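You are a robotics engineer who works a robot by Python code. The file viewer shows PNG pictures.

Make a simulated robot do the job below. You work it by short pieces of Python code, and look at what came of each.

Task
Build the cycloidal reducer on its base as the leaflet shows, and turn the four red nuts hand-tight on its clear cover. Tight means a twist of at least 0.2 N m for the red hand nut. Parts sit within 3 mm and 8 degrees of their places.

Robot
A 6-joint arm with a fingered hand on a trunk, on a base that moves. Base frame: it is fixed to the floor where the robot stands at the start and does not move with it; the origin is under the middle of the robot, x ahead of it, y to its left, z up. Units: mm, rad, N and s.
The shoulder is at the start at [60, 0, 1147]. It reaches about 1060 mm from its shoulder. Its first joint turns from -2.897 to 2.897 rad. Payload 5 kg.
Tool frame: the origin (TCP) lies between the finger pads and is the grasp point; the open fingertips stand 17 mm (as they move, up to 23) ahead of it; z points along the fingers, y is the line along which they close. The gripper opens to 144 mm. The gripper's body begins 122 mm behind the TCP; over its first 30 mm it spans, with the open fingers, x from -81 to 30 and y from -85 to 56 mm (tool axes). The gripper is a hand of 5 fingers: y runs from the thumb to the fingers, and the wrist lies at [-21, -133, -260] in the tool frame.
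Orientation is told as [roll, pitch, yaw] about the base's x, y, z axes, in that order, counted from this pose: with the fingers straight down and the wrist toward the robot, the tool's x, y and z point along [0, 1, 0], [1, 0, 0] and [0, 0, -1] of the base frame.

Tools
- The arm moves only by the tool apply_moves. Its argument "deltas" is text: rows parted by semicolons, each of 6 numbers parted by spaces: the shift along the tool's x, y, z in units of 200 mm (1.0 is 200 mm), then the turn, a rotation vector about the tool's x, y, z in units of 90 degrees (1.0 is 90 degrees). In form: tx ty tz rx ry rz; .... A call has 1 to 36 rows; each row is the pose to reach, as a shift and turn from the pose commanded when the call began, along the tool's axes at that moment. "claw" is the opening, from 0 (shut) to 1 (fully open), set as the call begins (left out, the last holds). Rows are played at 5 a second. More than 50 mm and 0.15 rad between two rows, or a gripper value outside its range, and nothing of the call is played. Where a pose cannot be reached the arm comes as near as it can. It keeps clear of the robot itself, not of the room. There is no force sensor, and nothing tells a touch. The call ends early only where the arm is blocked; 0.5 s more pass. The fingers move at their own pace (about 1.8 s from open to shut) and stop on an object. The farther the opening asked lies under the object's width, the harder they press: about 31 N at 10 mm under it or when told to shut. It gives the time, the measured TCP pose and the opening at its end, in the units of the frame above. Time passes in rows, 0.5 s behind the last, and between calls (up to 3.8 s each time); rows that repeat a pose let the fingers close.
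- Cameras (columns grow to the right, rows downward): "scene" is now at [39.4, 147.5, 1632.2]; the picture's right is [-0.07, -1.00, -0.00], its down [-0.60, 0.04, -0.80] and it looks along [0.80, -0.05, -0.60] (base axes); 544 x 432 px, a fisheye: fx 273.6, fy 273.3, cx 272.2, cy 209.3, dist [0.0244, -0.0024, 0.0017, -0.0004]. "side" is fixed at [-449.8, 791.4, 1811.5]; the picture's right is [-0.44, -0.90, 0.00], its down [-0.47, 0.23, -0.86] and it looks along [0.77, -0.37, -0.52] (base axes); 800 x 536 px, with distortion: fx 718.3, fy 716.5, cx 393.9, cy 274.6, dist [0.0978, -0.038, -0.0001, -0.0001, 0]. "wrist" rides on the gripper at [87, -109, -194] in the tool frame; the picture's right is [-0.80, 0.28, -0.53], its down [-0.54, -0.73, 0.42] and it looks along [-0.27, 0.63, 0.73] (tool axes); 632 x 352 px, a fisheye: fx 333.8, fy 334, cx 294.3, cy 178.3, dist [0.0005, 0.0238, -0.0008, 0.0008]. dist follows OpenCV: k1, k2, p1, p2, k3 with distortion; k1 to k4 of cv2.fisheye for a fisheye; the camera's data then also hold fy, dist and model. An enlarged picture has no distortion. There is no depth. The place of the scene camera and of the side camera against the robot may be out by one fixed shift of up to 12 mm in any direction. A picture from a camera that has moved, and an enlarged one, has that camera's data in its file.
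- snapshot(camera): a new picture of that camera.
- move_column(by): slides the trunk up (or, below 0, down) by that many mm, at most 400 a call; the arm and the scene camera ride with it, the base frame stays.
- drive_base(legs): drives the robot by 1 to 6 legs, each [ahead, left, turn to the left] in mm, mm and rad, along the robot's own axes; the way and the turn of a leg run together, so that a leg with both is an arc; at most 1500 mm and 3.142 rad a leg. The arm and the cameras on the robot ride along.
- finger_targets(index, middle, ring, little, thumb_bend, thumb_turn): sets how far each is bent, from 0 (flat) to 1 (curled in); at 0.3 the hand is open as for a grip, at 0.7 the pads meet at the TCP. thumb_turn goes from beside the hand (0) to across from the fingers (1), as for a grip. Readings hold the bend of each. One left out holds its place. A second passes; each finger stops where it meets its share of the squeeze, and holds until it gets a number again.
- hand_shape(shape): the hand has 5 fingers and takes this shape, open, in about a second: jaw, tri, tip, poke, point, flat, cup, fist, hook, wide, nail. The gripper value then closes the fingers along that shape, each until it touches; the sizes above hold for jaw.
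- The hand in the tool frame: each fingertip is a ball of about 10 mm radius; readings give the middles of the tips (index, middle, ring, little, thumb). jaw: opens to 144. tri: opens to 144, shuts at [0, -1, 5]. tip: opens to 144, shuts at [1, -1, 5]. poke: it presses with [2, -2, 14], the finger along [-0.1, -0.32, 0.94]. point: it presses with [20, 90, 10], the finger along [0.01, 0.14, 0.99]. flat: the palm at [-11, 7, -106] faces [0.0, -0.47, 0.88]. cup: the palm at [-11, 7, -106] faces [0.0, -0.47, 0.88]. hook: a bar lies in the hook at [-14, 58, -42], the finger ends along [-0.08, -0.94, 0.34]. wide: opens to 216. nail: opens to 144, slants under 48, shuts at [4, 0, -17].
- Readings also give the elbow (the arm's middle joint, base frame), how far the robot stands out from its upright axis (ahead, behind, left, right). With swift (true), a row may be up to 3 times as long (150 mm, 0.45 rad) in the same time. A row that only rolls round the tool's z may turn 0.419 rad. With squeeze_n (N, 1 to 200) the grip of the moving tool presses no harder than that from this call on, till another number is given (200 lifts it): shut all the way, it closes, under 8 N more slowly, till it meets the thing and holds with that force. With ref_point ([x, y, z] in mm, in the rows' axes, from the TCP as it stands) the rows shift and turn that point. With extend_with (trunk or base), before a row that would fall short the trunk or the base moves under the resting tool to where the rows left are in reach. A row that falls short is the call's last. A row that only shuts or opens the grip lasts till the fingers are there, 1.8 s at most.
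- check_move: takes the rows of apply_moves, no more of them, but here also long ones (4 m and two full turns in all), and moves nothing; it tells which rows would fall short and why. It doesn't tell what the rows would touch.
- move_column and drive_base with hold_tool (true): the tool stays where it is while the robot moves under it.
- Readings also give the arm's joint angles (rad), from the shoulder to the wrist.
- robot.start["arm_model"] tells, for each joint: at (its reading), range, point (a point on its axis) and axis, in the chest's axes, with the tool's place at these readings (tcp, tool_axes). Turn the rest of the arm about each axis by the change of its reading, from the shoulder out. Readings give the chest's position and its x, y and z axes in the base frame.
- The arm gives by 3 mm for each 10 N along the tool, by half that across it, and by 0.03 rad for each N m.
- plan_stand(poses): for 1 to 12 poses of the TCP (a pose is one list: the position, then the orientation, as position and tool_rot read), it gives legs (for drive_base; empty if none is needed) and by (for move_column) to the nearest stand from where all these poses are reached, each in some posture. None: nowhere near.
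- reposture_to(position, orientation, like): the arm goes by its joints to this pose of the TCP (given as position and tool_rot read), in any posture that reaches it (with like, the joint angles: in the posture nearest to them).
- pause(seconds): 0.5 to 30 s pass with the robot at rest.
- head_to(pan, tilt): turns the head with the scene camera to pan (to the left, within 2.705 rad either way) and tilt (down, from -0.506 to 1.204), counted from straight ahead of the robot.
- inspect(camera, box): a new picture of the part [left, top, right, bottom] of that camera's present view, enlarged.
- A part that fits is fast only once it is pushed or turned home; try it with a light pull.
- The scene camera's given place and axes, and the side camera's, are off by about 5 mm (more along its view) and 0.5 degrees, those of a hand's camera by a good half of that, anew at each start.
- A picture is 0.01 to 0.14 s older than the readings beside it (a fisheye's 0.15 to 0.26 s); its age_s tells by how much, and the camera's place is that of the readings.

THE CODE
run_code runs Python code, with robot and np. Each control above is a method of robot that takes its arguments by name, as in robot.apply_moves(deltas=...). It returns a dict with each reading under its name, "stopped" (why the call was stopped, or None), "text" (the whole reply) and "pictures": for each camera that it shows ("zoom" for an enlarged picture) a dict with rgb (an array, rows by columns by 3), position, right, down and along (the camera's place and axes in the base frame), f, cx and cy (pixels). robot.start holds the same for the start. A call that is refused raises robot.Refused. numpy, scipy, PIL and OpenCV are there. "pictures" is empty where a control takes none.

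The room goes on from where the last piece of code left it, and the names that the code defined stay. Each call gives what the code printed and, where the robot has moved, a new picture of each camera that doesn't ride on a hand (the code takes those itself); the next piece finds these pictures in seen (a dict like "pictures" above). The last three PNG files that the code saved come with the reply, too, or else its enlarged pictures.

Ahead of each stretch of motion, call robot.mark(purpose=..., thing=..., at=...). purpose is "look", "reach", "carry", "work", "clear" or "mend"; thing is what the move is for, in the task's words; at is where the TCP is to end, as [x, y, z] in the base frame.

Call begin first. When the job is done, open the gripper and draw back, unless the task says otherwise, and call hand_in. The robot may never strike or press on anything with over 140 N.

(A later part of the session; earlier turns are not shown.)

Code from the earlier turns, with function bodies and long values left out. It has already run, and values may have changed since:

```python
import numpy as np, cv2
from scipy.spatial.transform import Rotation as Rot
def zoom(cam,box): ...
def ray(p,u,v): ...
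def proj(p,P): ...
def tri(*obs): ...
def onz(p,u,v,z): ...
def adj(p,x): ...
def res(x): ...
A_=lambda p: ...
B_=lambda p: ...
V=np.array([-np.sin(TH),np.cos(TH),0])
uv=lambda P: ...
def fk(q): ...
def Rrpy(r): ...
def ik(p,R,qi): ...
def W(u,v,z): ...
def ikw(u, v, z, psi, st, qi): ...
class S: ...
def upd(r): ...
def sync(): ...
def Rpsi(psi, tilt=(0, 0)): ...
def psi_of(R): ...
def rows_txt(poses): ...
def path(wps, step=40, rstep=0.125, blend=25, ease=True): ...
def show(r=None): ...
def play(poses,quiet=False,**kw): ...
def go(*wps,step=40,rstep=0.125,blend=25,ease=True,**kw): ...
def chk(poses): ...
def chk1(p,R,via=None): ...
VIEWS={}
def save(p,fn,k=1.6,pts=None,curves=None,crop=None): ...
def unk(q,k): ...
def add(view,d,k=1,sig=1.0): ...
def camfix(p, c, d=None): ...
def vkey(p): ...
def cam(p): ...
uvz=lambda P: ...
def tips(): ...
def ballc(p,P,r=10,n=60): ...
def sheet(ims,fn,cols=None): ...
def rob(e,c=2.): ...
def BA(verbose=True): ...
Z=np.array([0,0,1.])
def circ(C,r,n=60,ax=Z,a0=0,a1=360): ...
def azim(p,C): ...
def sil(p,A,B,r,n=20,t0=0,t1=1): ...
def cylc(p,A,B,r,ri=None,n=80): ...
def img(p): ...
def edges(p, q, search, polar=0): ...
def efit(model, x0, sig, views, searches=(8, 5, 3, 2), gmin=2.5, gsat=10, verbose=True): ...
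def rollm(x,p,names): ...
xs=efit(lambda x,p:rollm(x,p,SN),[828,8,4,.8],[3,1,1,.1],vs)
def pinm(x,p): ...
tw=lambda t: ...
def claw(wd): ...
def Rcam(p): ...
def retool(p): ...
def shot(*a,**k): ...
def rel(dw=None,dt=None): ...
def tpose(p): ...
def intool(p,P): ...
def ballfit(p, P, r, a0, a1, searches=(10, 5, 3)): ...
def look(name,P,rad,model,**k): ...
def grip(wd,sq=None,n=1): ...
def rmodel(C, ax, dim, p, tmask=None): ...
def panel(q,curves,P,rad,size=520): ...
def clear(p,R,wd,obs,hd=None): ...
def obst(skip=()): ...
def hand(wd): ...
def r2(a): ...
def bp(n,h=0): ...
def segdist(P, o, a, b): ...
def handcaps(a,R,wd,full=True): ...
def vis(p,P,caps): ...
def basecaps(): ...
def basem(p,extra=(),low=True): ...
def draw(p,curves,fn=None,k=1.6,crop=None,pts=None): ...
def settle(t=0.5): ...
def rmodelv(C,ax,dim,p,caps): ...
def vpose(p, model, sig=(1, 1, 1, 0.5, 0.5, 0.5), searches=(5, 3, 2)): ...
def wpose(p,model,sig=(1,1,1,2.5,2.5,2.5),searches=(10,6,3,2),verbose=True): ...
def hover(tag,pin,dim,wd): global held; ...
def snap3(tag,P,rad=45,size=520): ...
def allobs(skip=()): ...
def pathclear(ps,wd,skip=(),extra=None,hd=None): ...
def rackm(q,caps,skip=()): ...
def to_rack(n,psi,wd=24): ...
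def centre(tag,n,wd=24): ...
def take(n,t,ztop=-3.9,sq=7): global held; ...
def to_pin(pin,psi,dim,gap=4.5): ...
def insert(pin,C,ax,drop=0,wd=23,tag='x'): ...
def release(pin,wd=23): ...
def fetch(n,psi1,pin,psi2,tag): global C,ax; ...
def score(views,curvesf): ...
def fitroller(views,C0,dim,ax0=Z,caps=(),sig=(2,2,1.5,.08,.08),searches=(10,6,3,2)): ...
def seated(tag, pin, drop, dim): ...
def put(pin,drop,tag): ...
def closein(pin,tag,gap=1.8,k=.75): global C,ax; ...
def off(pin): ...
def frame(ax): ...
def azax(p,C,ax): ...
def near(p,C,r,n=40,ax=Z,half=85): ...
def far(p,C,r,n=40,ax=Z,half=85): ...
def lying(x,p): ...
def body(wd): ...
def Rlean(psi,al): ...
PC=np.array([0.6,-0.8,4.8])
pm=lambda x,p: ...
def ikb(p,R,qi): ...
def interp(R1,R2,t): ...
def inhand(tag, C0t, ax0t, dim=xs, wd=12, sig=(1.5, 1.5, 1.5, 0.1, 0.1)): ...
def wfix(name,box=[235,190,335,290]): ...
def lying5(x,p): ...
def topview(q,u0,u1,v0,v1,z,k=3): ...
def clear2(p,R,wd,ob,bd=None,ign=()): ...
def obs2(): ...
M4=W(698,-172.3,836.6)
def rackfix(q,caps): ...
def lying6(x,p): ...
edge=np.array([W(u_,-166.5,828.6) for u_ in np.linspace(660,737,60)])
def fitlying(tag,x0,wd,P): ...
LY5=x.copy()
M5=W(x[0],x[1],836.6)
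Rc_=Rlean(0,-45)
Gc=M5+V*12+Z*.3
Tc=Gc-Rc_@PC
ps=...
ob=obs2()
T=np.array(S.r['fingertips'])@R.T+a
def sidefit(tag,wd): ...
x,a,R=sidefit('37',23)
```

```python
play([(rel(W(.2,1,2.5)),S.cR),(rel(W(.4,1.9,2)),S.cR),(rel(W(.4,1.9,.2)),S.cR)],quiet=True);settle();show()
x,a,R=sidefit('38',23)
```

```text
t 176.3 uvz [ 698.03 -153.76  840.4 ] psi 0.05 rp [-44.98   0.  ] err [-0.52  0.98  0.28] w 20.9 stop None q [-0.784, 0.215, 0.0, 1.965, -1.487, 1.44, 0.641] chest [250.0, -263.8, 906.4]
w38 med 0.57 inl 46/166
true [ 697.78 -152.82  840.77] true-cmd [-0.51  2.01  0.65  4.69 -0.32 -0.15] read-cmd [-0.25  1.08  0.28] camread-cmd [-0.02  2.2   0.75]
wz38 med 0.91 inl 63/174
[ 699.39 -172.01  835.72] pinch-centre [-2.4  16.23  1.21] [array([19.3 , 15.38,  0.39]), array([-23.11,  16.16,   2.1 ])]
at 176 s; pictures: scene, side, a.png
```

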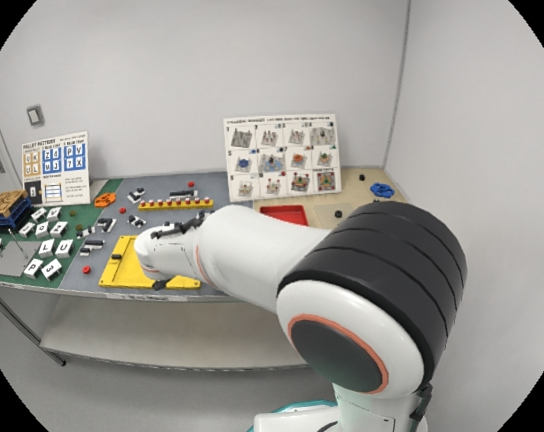

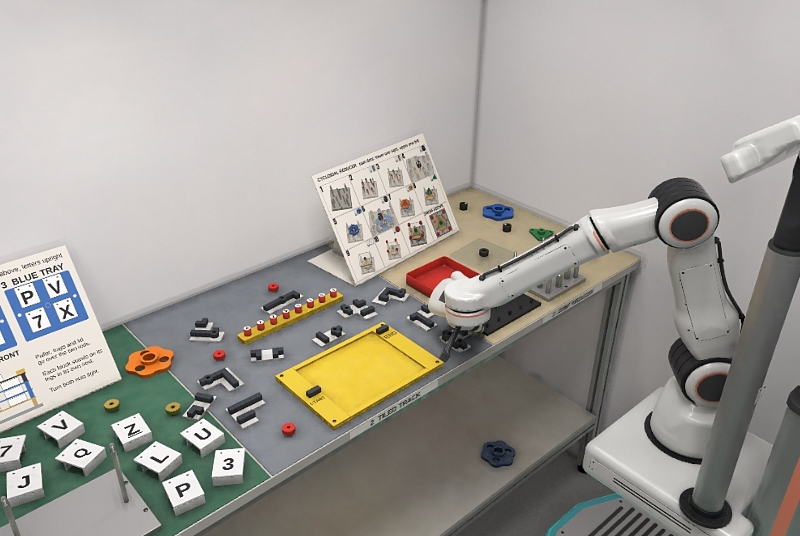

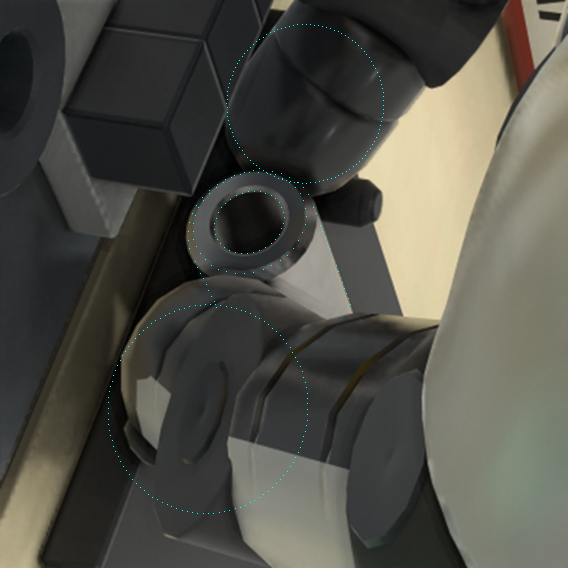

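```python
settle();print(S.r['fingertips'],S.r['bend'],S.r['width'])
x,a,R=sidefit('39',23)
sheet([save(wfix('k5'),None,.8),save(VIEWS['k2'],None,.8)],'b.png')
```

```text
[[-0.4, 22.9, 5.3], [-11.9, -4.5, -67.8], [-35.2, -9.0, -79.1], [-51.8, -10.9, -87.9], [0.1, -24.0, 4.9]] [0.62, 0.93, 0.95, 0.96, 0.64, 1.0] 23.0
w39 med 0.75 inl 61/192
true [ 698.22 -152.74  841.19] true-cmd [-0.06  2.1   1.07  4.51 -0.02  0.38] read-cmd [0.33 2.06 1.58] camread-cmd [0.13 2.49 0.85]
wz39 med 0.82 inl 66/174
[ 698.78 -172.01  835.7 ] pinch-centre [-1.35 16.32  1.66] [array([22.35, 15.26,  2.03]), array([-24.55,  15.88,   1.91])]
at 177 s; pictures: scene, side, a.png, b.png
```

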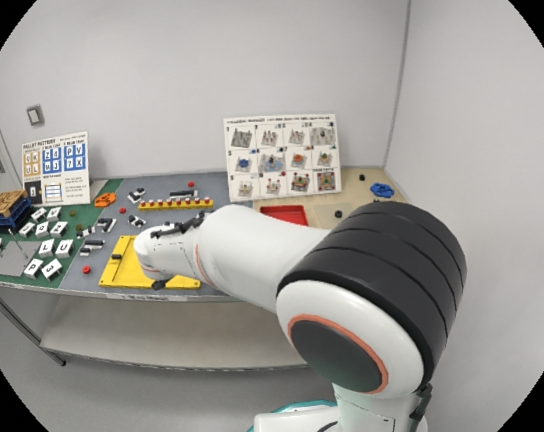

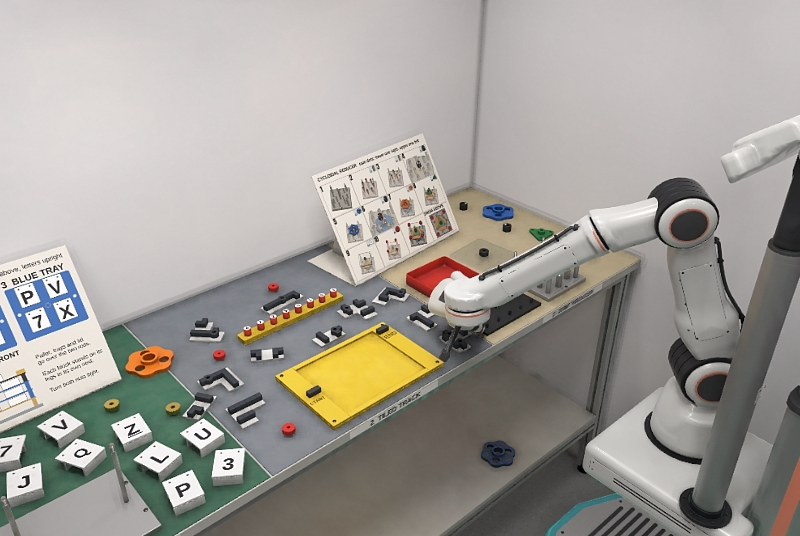

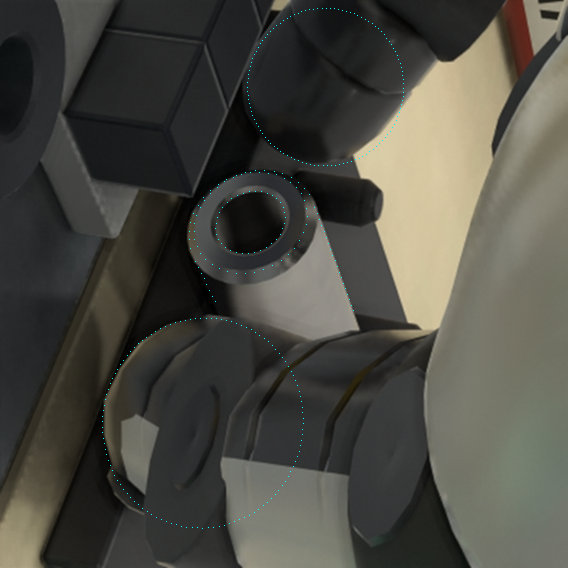

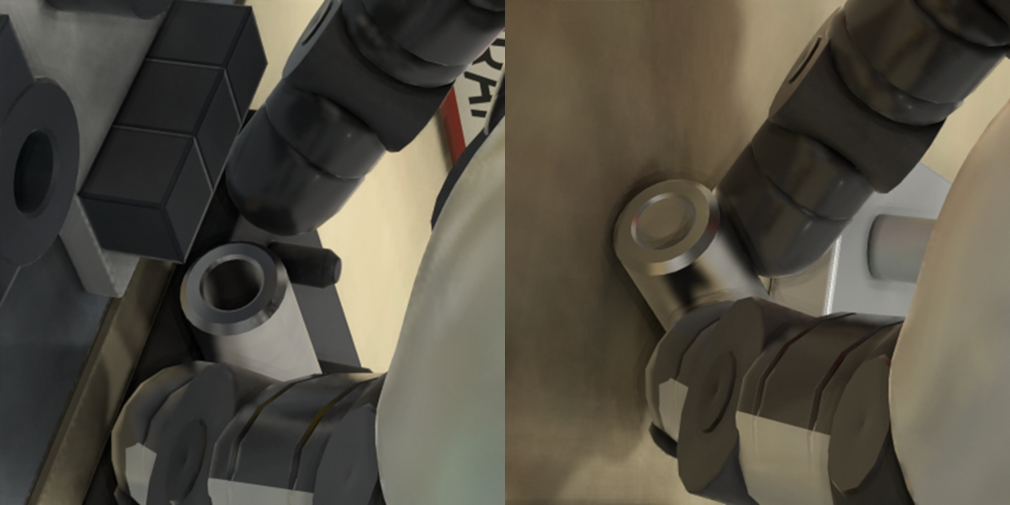

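```python
go((rel(W(.9,-2.2,-.8)),S.cR),quiet=True);settle(.8);show()
x,a,R=sidefit('40',23)
```

```text
t 178.3 uvz [ 699.03 -155.06  841.3 ] psi 0.45 rp [-44.75  -0.17] err [-0.67  1.86  1.98] w 24.5 stop None q [-0.782, 0.211, 0.0, 1.97, -1.489, 1.431, 0.646] chest [250.0, -263.6, 906.4]
w40 med 0.54 inl 47/162
true [ 699.69 -154.91  840.56] true-cmd [ 0.51  2.13  1.24  5.12 -2.17  6.58] read-cmd [-0.16  1.98  1.98] camread-cmd [2.3  2.52 2.13]
wz40 med 0.74 inl 74/174
[ 698.07 -172.01  835.73] pinch-centre [ 0.85 14.14  0.99] [array([22.66, 13.79, -0.84]), array([-20.95,  14.27,   1.63])]
at 178 s; pictures: scene, side, a.png
```

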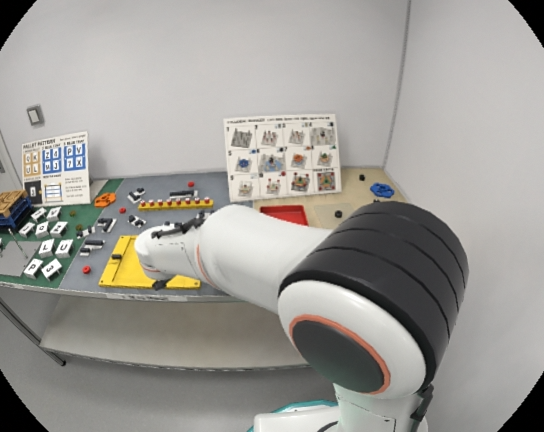

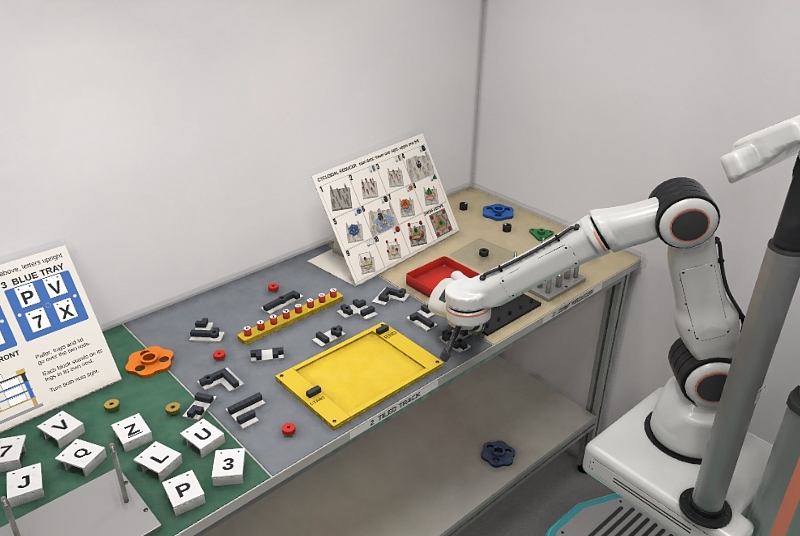

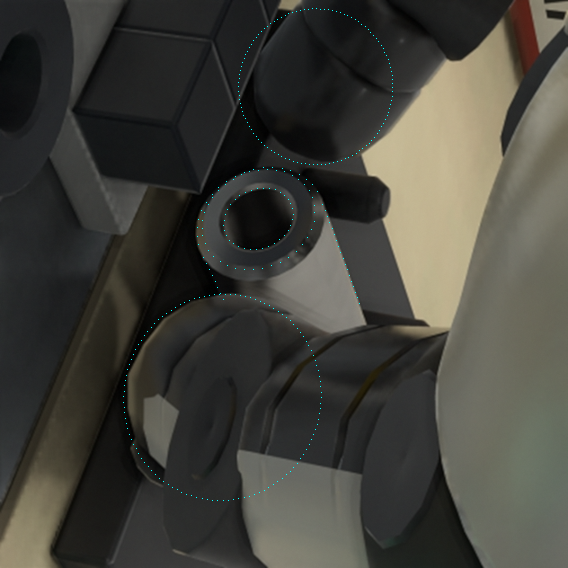

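```python
play([(rel(W(-.3,-.3,0)),S.cR)]*2,claw=0,squeeze_n=5,quiet=True);settle(.8);show();print(S.r['fingertips'][0],S.r['fingertips'][4])
p0=wfix('k6');go((rel(W(0,.5,8)),S.cR),step=3,quiet=True);settle();show();p1=wfix('k7');settle(1.0);p2=wfix('k8')
sheet([save(k,None,.8) for k in (p0,p1,p2)],'a.png')
```

```text
t 180.0 uvz [ 697.14 -154.76  841.5 ] psi 0.34 rp [-44.81  -0.23] err [-2.36  2.03  2.18] w 10.7 stop None q [-0.782, 0.209, 0.0, 1.972, -1.491, 1.433, 0.646] chest [250.0, -263.7, 906.4]
[1.3, 13.9, 6.1] [-0.2, -17.0, 3.2]
t 182.0 uvz [ 697.54 -156.32  846.2 ] psi -0.00 rp [-44.92  -0.06] err [-1.43  0.15 -1.12] w 9.8 stop None q [-0.78, 0.201, 0.0, 1.967, -1.485, 1.445, 0.625] chest [250.2, -263.9, 906.4]
at 183 s; pictures: scene, side, a.png
```

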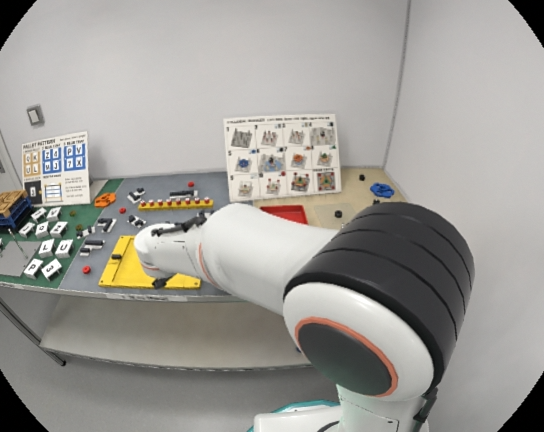

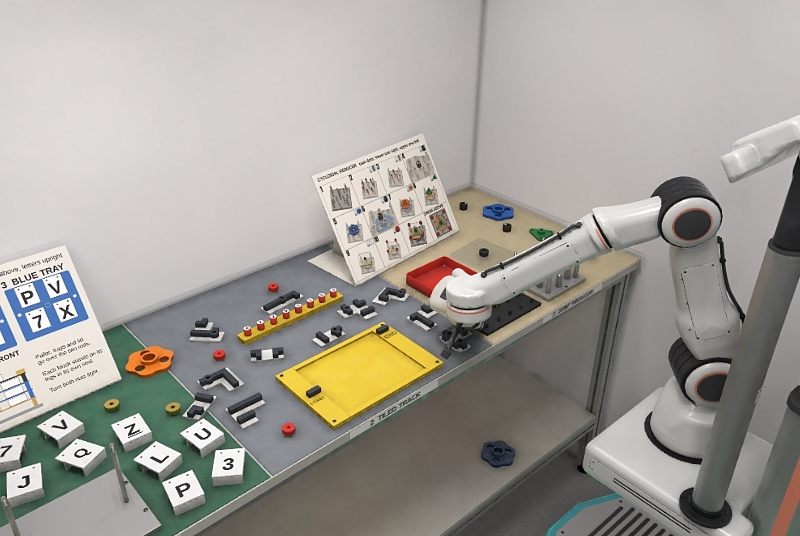

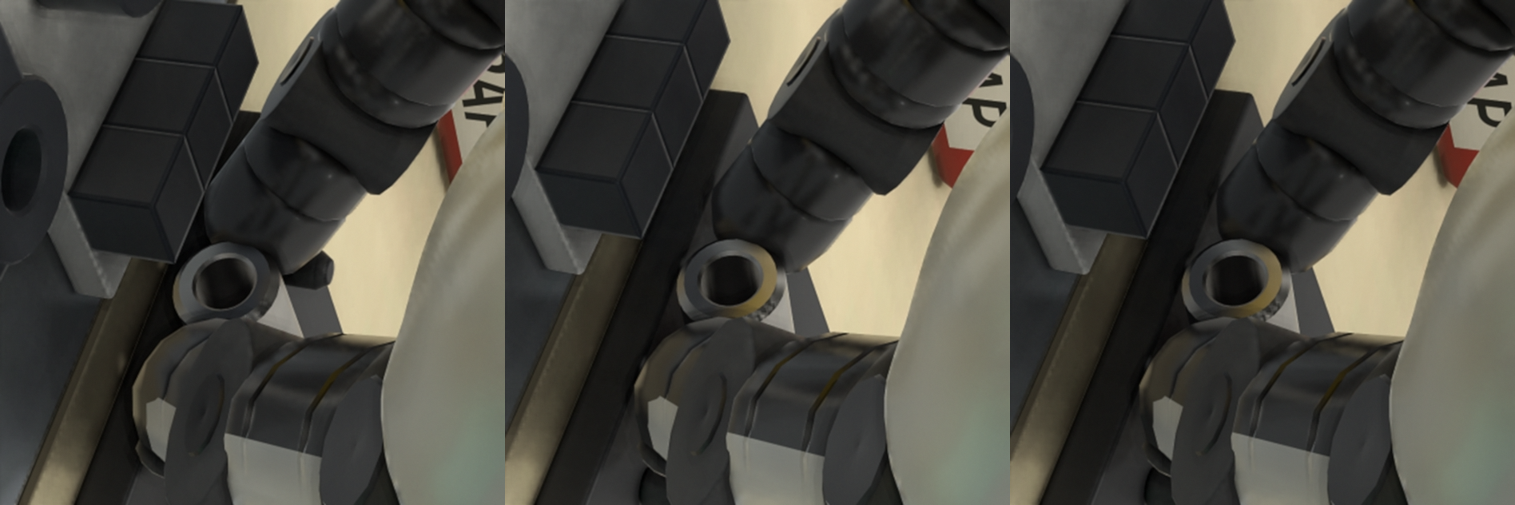

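```python
go((rel(W(0,-3,12)),S.cR),(rel(W(0,-16,34)),interp(S.cR,Rpsi(0),.45)),step=6,rstep=.06,blend=3,quiet=True);settle();show()
p1=wfix('k9',[215,180,345,310]);Pp=S.p+S.R@PC
vs=[cam(shot(c[:2]+'41',c,Pp-Z*10,50*(1.5 if c=='side' else 1))) for c in ('side','scene')]
sheet([save(p1,None,.8)]+[panel(q,[],Pp-Z*10,46,505) for q in vs],'a.png')
```

```text
t 186.0 uvz [ 697.47 -173.71  880.8 ] psi -0.06 rp [-24.87   0.17] err [-1.14 -1.21 -0.52] w 9.8 stop None q [-0.616, -0.051, 0.0, 2.049, -1.166, 1.133, 0.611] chest [250.1, -264.2, 906.4]
at 186 s; pictures: scene, side, a.png
```

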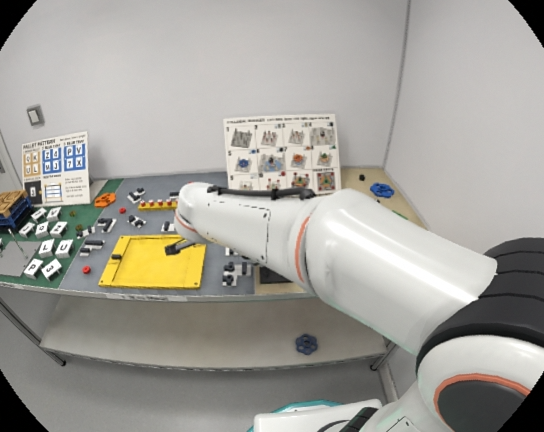

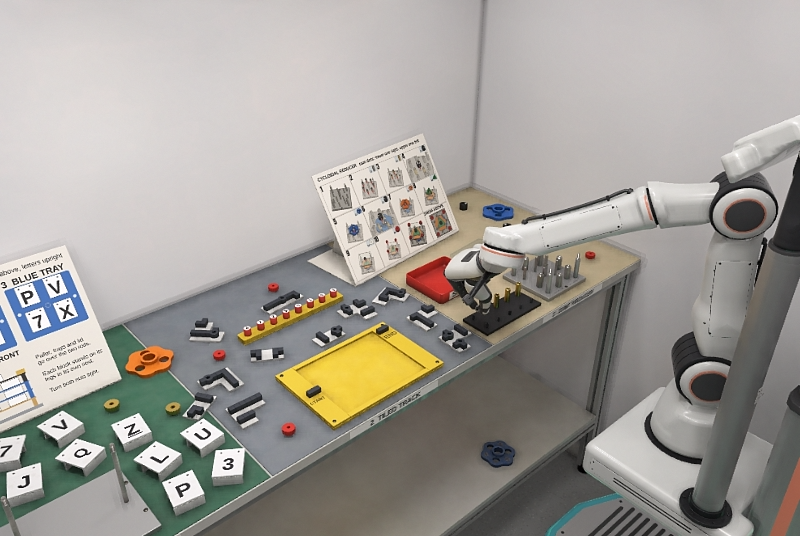

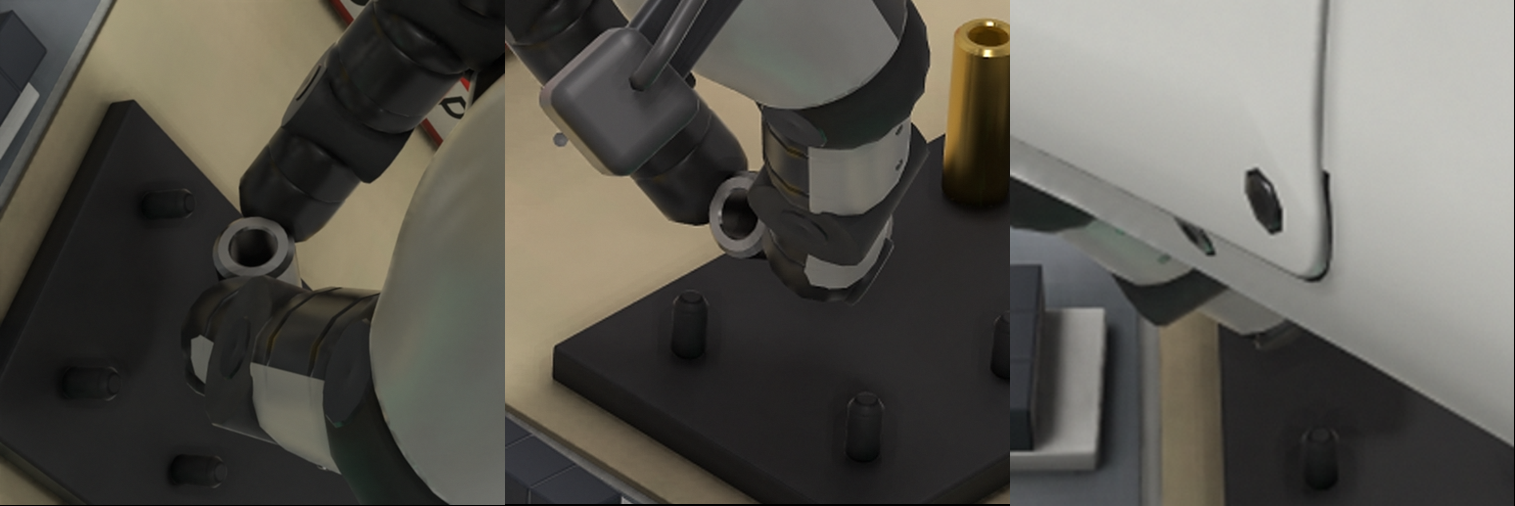

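```python
hc=handcaps(S.p,S.R,12);p=look('w42',W(698,-200,835),85,lambda q:rackfix(q,hc+[(Pp,Pp-V*30-Z*15,10)])+[(edge,vis(q,edge,hc))]);a,R=tpose(p)
at0=np.array([np.sin(np.radians(38)),0,-np.cos(np.radians(38))]);Ct0=PC+4*at0
vs=[cam(shot('wz42','wrist',a+R@(Ct0-10*at0),30)),vpose(shot('si42','side',Pp-Z*15,70),lambda q:rackfix(q,hc))]
caps=[(x,y,r-2) for x,y,r in handcaps(a,R,12)]
def fitheld(vs,a,R,Ct0,at0,dim,caps,sig=(1,1,1,.1,.1)):
    b1=np.array([0,1.,0]);b2=np.cross(b1,at0);f=lambda x:(a+R@(Ct0+x[:3]),R@(at0+b1*x[3]+b2*x[4]))
    Mk={id(q):[m for _,m in rmodelv(*f(np.zeros(5)),dim,q,caps)] for q in vs};mod=lambda x,q:list(zip(rmodel(*f(x),dim,q),Mk[id(q)]));best=None
    for x0 in [np.zeros(5)]+[np.r_[1.2*np.cos(t),1.2*np.sin(t),0,0,.08*np.cos(2*t)] for t in np.arange(0,6.2,1.571)]:
        x=efit(mod,x0,np.array(sig)/2,vs,(18,10,6,3,2),verbose=False);sc=score(vs,lambda q:mod(x,q))
        if best is None or sc>best[0]: best=(sc,x)
    x=efit(mod,best[1],np.array(sig)/2,vs,(3,2));C_,ax_=f(x);ax_=ax_/np.linalg.norm(ax_);Ct,at=R.T@(C_-a),R.T@ax_;o=PC-Ct
    print('end',Ct,'slant',np.degrees([np.arctan2(at[0],-at[2]),np.arcsin(at[1])]),'pinch along',-(o@at).round(1),'off axis',o-at*(o@at))
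    return Ct,at,[mod(x,q) for q in vs]
Ct,at,ms=fitheld(vs,a,R,Ct0,at0,xs,caps);held=(Ct,at)
sheet([panel(q,m,Pp,28,500) for q,m in zip(vs,ms)],'a.png')
be=np.degrees(np.arctan2(at[0],-at[2]))
for ps_ in (50,55,60,65,-60,-70):
    R_=Rlean(ps_,be);dd=-1
    for dep in range(0,36):
        c=clear2(bp('R1',35.2-dep+36)-R_@Ct,R_,21,allobs(['R1']))
        if c[0]<2.5: break
        dd=dep
    print(ps_,dd,c,chk1(bp('R1',35.2+36)-R_@Ct,R_,(W(740,-300,950),Rlean(ps_/3,5)))[:50])
```

```text
w42 med 0.56 inl 148/222
true [ 698.37 -173.55  881.8 ] true-cmd [-0.51 -0.71  0.48 -3.18 -1.21 -1.19] read-cmd [-1.41 -0.87 -0.52] camread-cmd [0.57 0.24 0.83]
wz42 med 0.59 inl 60/174; si42 med 0.87 inl 50/174
end [ 4.78 -0.15  3.73] slant [38.15  3.48] pinch along 3.5 off axis [-2.05 -0.44 -1.64]
50 -1 (np.float64(1.3), 'BLs', 0) every row is in reach
55 5 (np.float64(2.4), 'BLs', 0) every row is in reach
60 19 (np.float64(2.3), 'BL', 0) every row is in reach
65 34 (np.float64(2.1), 'I0', 3) every row is in reach
-60 21 (np.float64(1.5), 'shaft', 5) every row is in reach
-70 20 (np.float64(1.5), 'shaft', 9) every row is in reach
at 186 s; pictures: scene, side, a.png
```

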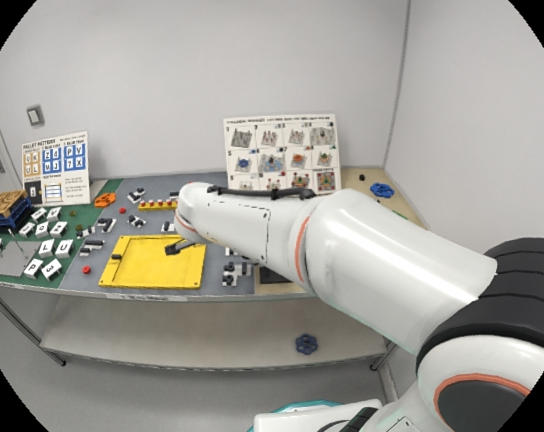

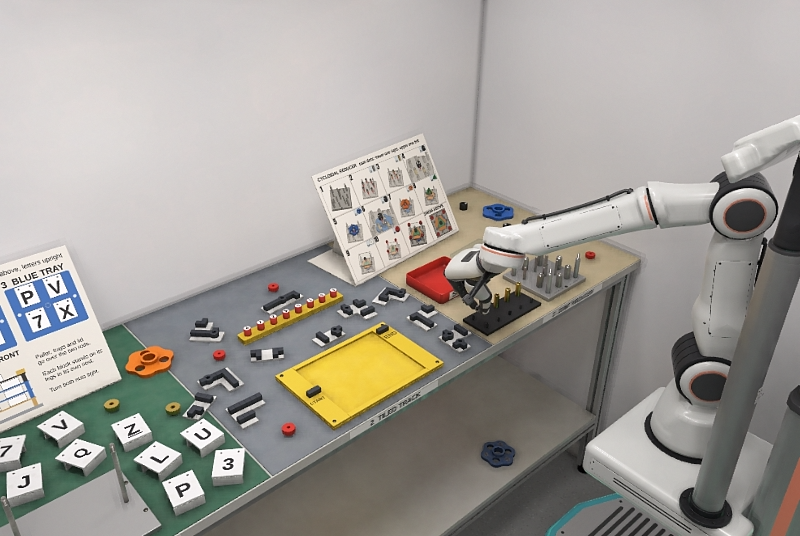

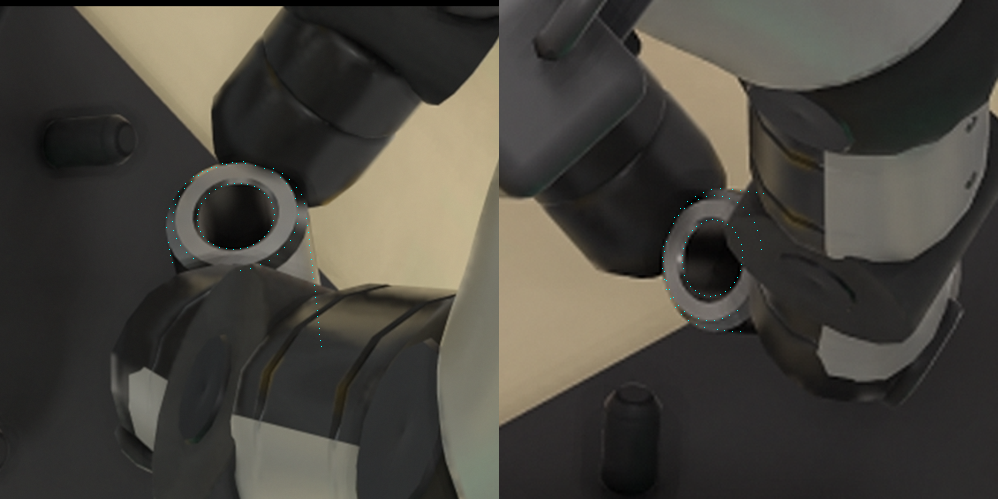

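```python
Rp=Rlean(65,38.2);tilt=Rp@at;Rp=Rot.from_rotvec(np.cross(tilt,Z)*.7).as_matrix()@Rp
bot=Ct-36*at;Tp=bp('R1',35.2+6)-Rp@bot
robot.mark(purpose='mend',thing='fallen steel roller',at=(Tp-Z*38).tolist())
ps=path([(W(712,-205,915),interp(S.cR,Rp,.22)),(W(750,-320,940),interp(S.cR,Rp,.75)),(Tp+Z*26+V*20,interp(S.cR,Rp,.97)),(Tp+Z*18,Rp),(Tp,Rp)],step=20,rstep=.11,blend=8)
bd=lambda wd:body(wd)+[(Ct-4*at,Ct-32*at,8)]
print(len(ps),[clear2(p_,R_,12,{k:v for k,v in obs2().items() if k!='R1'},bd)[:2] for p_,R_ in ps]);chk(ps)
assert min(clear2(p_,R_,12,{k:v for k,v in obs2().items() if k!='R1'},bd)[0] for p_,R_ in ps)>3
play(ps,quiet=True);settle();show()
C,ax=hover('43','R1',xs,12)
```

```text
18 [(np.float64(27.0), 'pS6'), (np.float64(30.0), 'pS7'), (np.float64(35.4), 'pS7'), (np.float64(30.9), 'B1'), (np.float64(23.7), 'B1'), (np.float64(21.9), 'B1'), (np.float64(24.2), 'B1'), (np.float64(30.0), 'B1'), (np.float64(31.4), 'B2'), (np.float64(35.0), 'B2'), (np.float64(41.7), 'B2'), (np.float64(40.7), 'B3'), (np.float64(41.9), 'B3'), (np.float64(34.2), 'BLs'), (np.float64(22.8), 'BLs'), (np.float64(19.0), 'BL'), (np.float64(12.1), 'BLs'), (np.float64(9.7), 'BLs')]
every row is in reach
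fingertips at the last pose, as now bent (base frame): [[841.0, -183.0, 907.0], [898.0, -215.0, 963.0], [922.0, -223.0, 956.0], [939.0, -227.0, 952.0], [836.0, -215.0, 907.0]]
t 191.2 uvz [ 761.08 -413.78  910.6 ] psi 64.97 rp [38.22 -2.01] err [-0.5  -1.31  0.49] w 8.5 stop None q [0.44, 0.817, 0.0, 0.906, -0.323, 2.611, -2.32] chest [249.1, -265.2, 907.0]
w43 med 0.57 inl 115/436
true [ 761.42 -413.56  911.99] true-cmd [-0.49 -0.91  1.88 -3.83  0.82 -2.2 ] read-cmd [-0.83 -1.13  0.49] camread-cmd [-1.71 -2.02  1.95]
shifts [array([-0.37, -0.05]), array([-0.36, -0.35])]
wz43 med 0.98 inl 50/174; si43 med 0.78 inl 93/174; sc43 med 0.55 inl 106/174
tool top [4.53 0.11 5.48] bottom [-20.07  -1.96  31.68] tilt deg [-4.06  3.13] bottom-pin [ 1.68 -1.6   6.5 ]
at 191 s; pictures: scene, side, a.png
```

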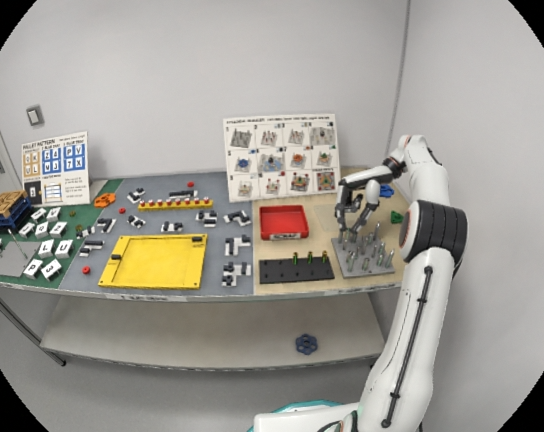

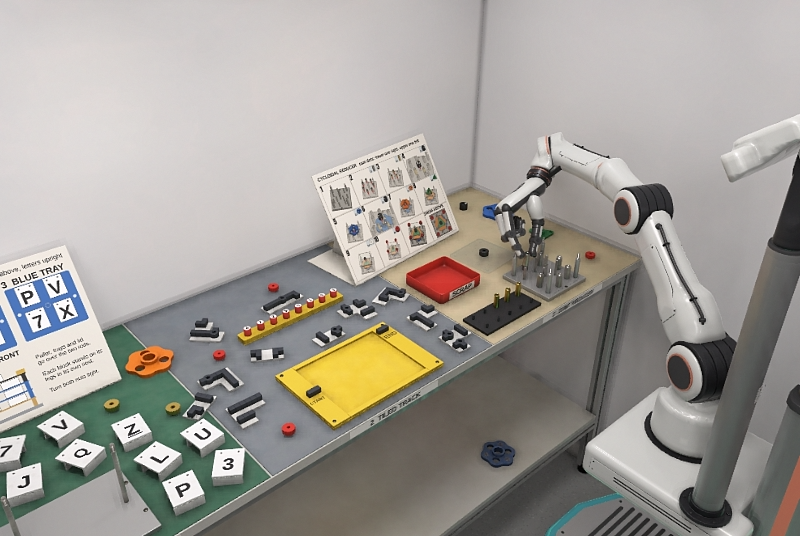

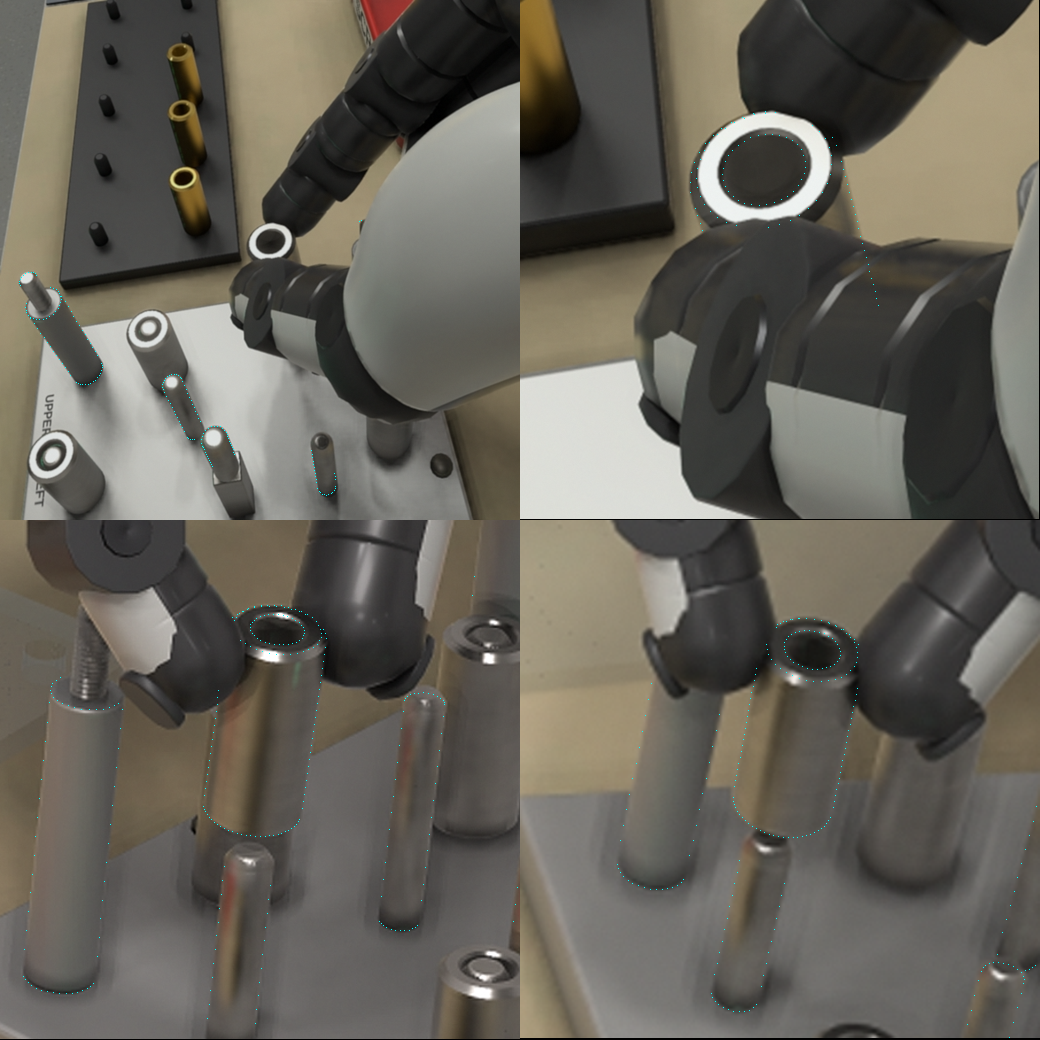

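```python
d=bp('R1',35.2+1.2)-(C-36*ax);d[:2]*=.9
go((rel(d),S.cR),step=5,quiet=True);settle();show();C,ax=hover('44','R1',xs,12)
```

```text
t 192.7 uvz [ 759.29 -411.22  905.1 ] psi 65.03 rp [38.22 -2.29] err [-1.06 -0.3   0.29] w 8.5 stop None q [0.438, 0.808, 0.0, 0.932, -0.3, 2.576, -2.304] chest [249.1, -265.2, 907.0]
w44 med 0.62 inl 133/410
true [ 759.65 -410.78  905.88] true-cmd [-0.74  0.43  1.07 -3.24  1.98 -0.08] read-cmd [-1.11 -0.01  0.29] camread-cmd [-0.91  0.26  1.39]
shifts [array([-0.29, -0.02]), array([-0.45, -0.32])]
wz44 med 0.75 inl 58/174; si44 med 0.87 inl 90/174; sc44 med 0.67 inl 103/174
tool top [ 4.99 -0.55  4.33] bottom [-19.62  -2.26  30.55] tilt deg [-4.26  2.55] bottom-pin [0.05 0.75 1.55]
at 193 s; pictures: scene, side, a.png
```

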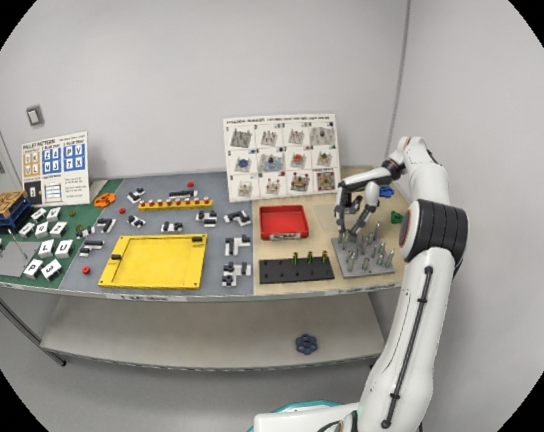

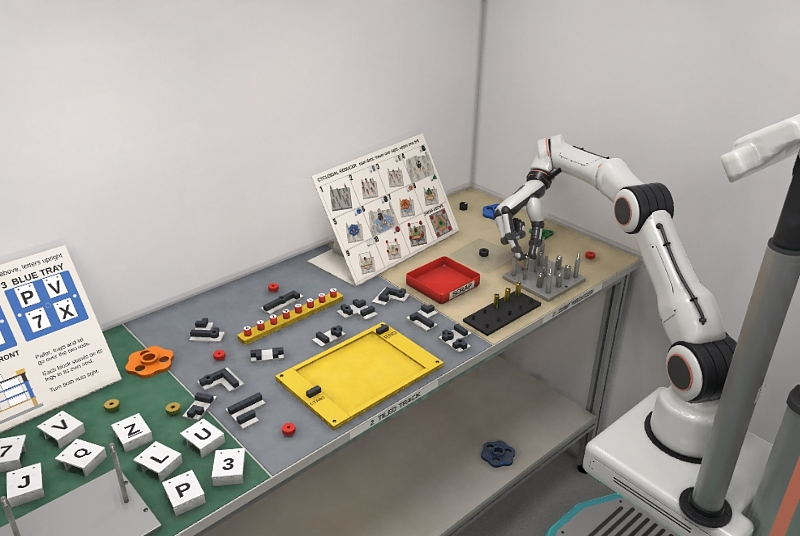

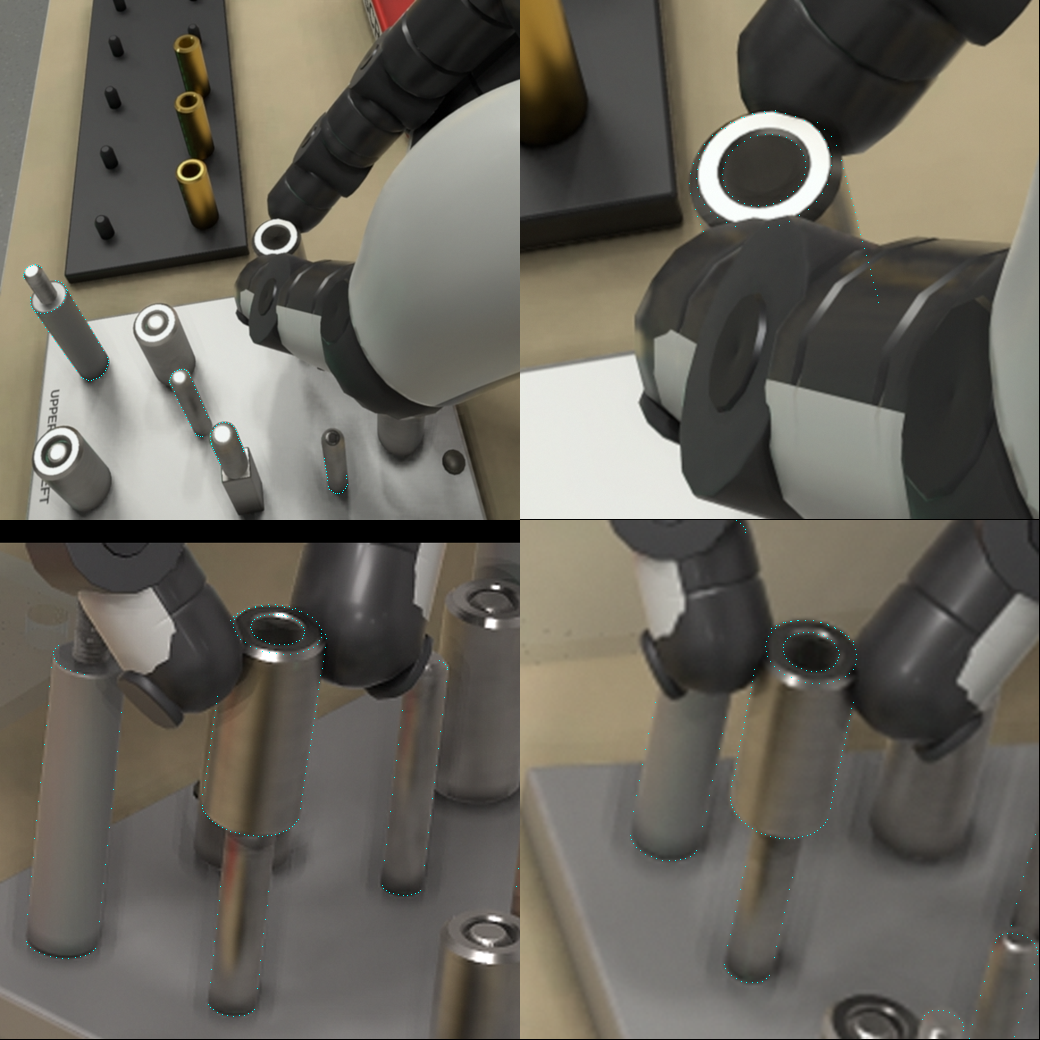

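```python
a,R=tpose(VIEWS['w44'])
print([(dr,clear2(a+bp('R1',37+dr)-C,R,20,allobs(['R1']))) for dr in (4,8,12,16)])
insert('R1',C,ax,10,20)
vs=snap3('45',bp('R1',35),size=400)
```

```text
[(4, (np.float64(3.9), 'BL', 1)), (8, (np.float64(4.0), 'BLs', 5)), (12, (np.float64(4.2), 'BL', 0)), (16, (np.float64(4.8), 'BL', 0))]
clear (np.float64(3.3), 'BL', 0)
t 194.2 uvz [ 761.71 -412.61  880.3 ] psi 65.03 rp [38.33 -2.06] err [-1.51  0.57  1.1 ] w 8.6 stop None q [0.438, 0.829, 0.0, 0.956, -0.257, 2.505, -2.281] chest [249.0, -265.1, 907.0]
at 194 s; pictures: scene, side, a.png
```

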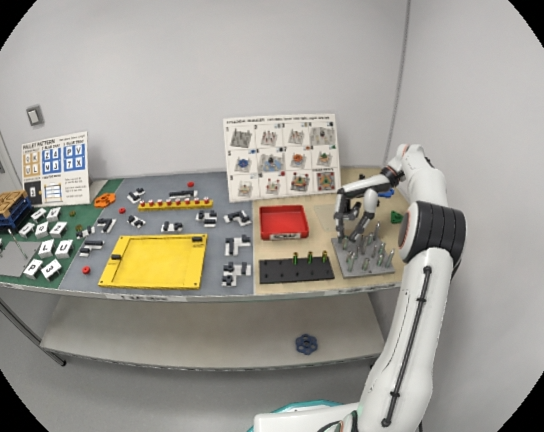

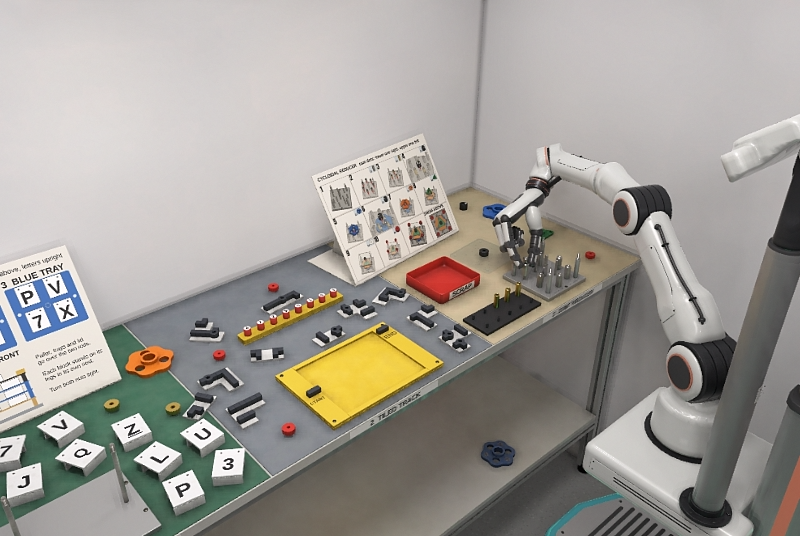

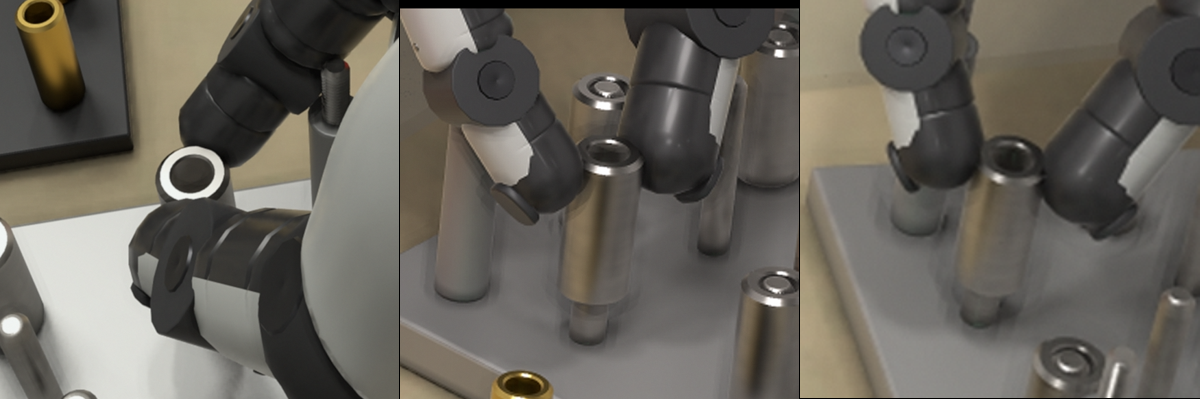

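```python
go((rel(-Z*7),S.cR),step=4,quiet=True);release('R1',21)
vs=snap3('46',bp('R1',30),size=330);import shutil;shutil.copy('a.png','b.png')
def arc(p,P,r,a0,a1,n=30):
    o=np.array(p['position']);d=(P-o)/np.linalg.norm(P-o);a=np.array(p['right'])-d*np.dot(d,p['right']);a/=np.linalg.norm(a);b=np.cross(d,a)
    t=np.radians(np.linspace(a0,a1,n));return P+r*(np.outer(np.cos(t),a)+np.outer(np.sin(t),b))
ims=[]
for tag in ('7','11','13c'):
    a,R=tpose(VIEWS['w'+tag]);vs=[cam(VIEWS['wz'+tag])]+[vpose(VIEWS[c+tag],lambda q:basem(q,handcaps(a,R,12))) for c in('si','sc')]
    AR={'wrist':((130,200),(165,235)),'side':((20,100),(85,165)),'scene':((20,110),(100,190))}
    mod=lambda x,q:[arc(q,a+R@x[:3],x[6],*AR[q['cam']][0]),arc(q,a+R@x[3:6],x[7],*AR[q['cam']][1])]
    x=efit(mod,[.8,15,5.8,0,-16.5,4.2,10,11.2],[1,1,1,1,1,1,.02,.02],vs,(12,6,3,2));print(tag,x)
    ims+=[panel(q,mod(x,q),a+R@PC,32,400) for q in vs]
sheet(ims,'a.png',3)
```

```text
t 196.8 uvz [ 760.5  -413.63  872.9 ] psi 64.91 rp [38.22 -2.18] err [-2.41 -0.73  0.7 ] w 22.1 stop None q [0.438, 0.834, 0.0, 0.967, -0.241, 2.48, -2.272] chest [249.1, -265.2, 907.0]
[0.6, 21.8, 6.2] [0.2, -20.9, 3.8]
wz7 med 0.55 inl 42/60; si7 med 0.39 inl 52/60; sc7 med 0.95 inl 32/60
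7 [  0.94  13.89   5.07   0.08 -16.64   3.38  10.    11.2 ]
wz11 med 0.40 inl 47/60; si11 med 0.47 inl 52/60; sc11 med 0.99 inl 31/60
11 [  0.91  14.89   5.58   0.1  -16.7    4.04  10.    11.2 ]
wz13c med 0.44 inl 43/60; si13c med 0.38 inl 54/60; sc13c med 0.31 inl 48/60
13c [  0.81  15.71   4.59   0.28 -16.06   3.18  10.    11.2 ]
at 197 s; pictures: scene, side, b.png, a.png
```

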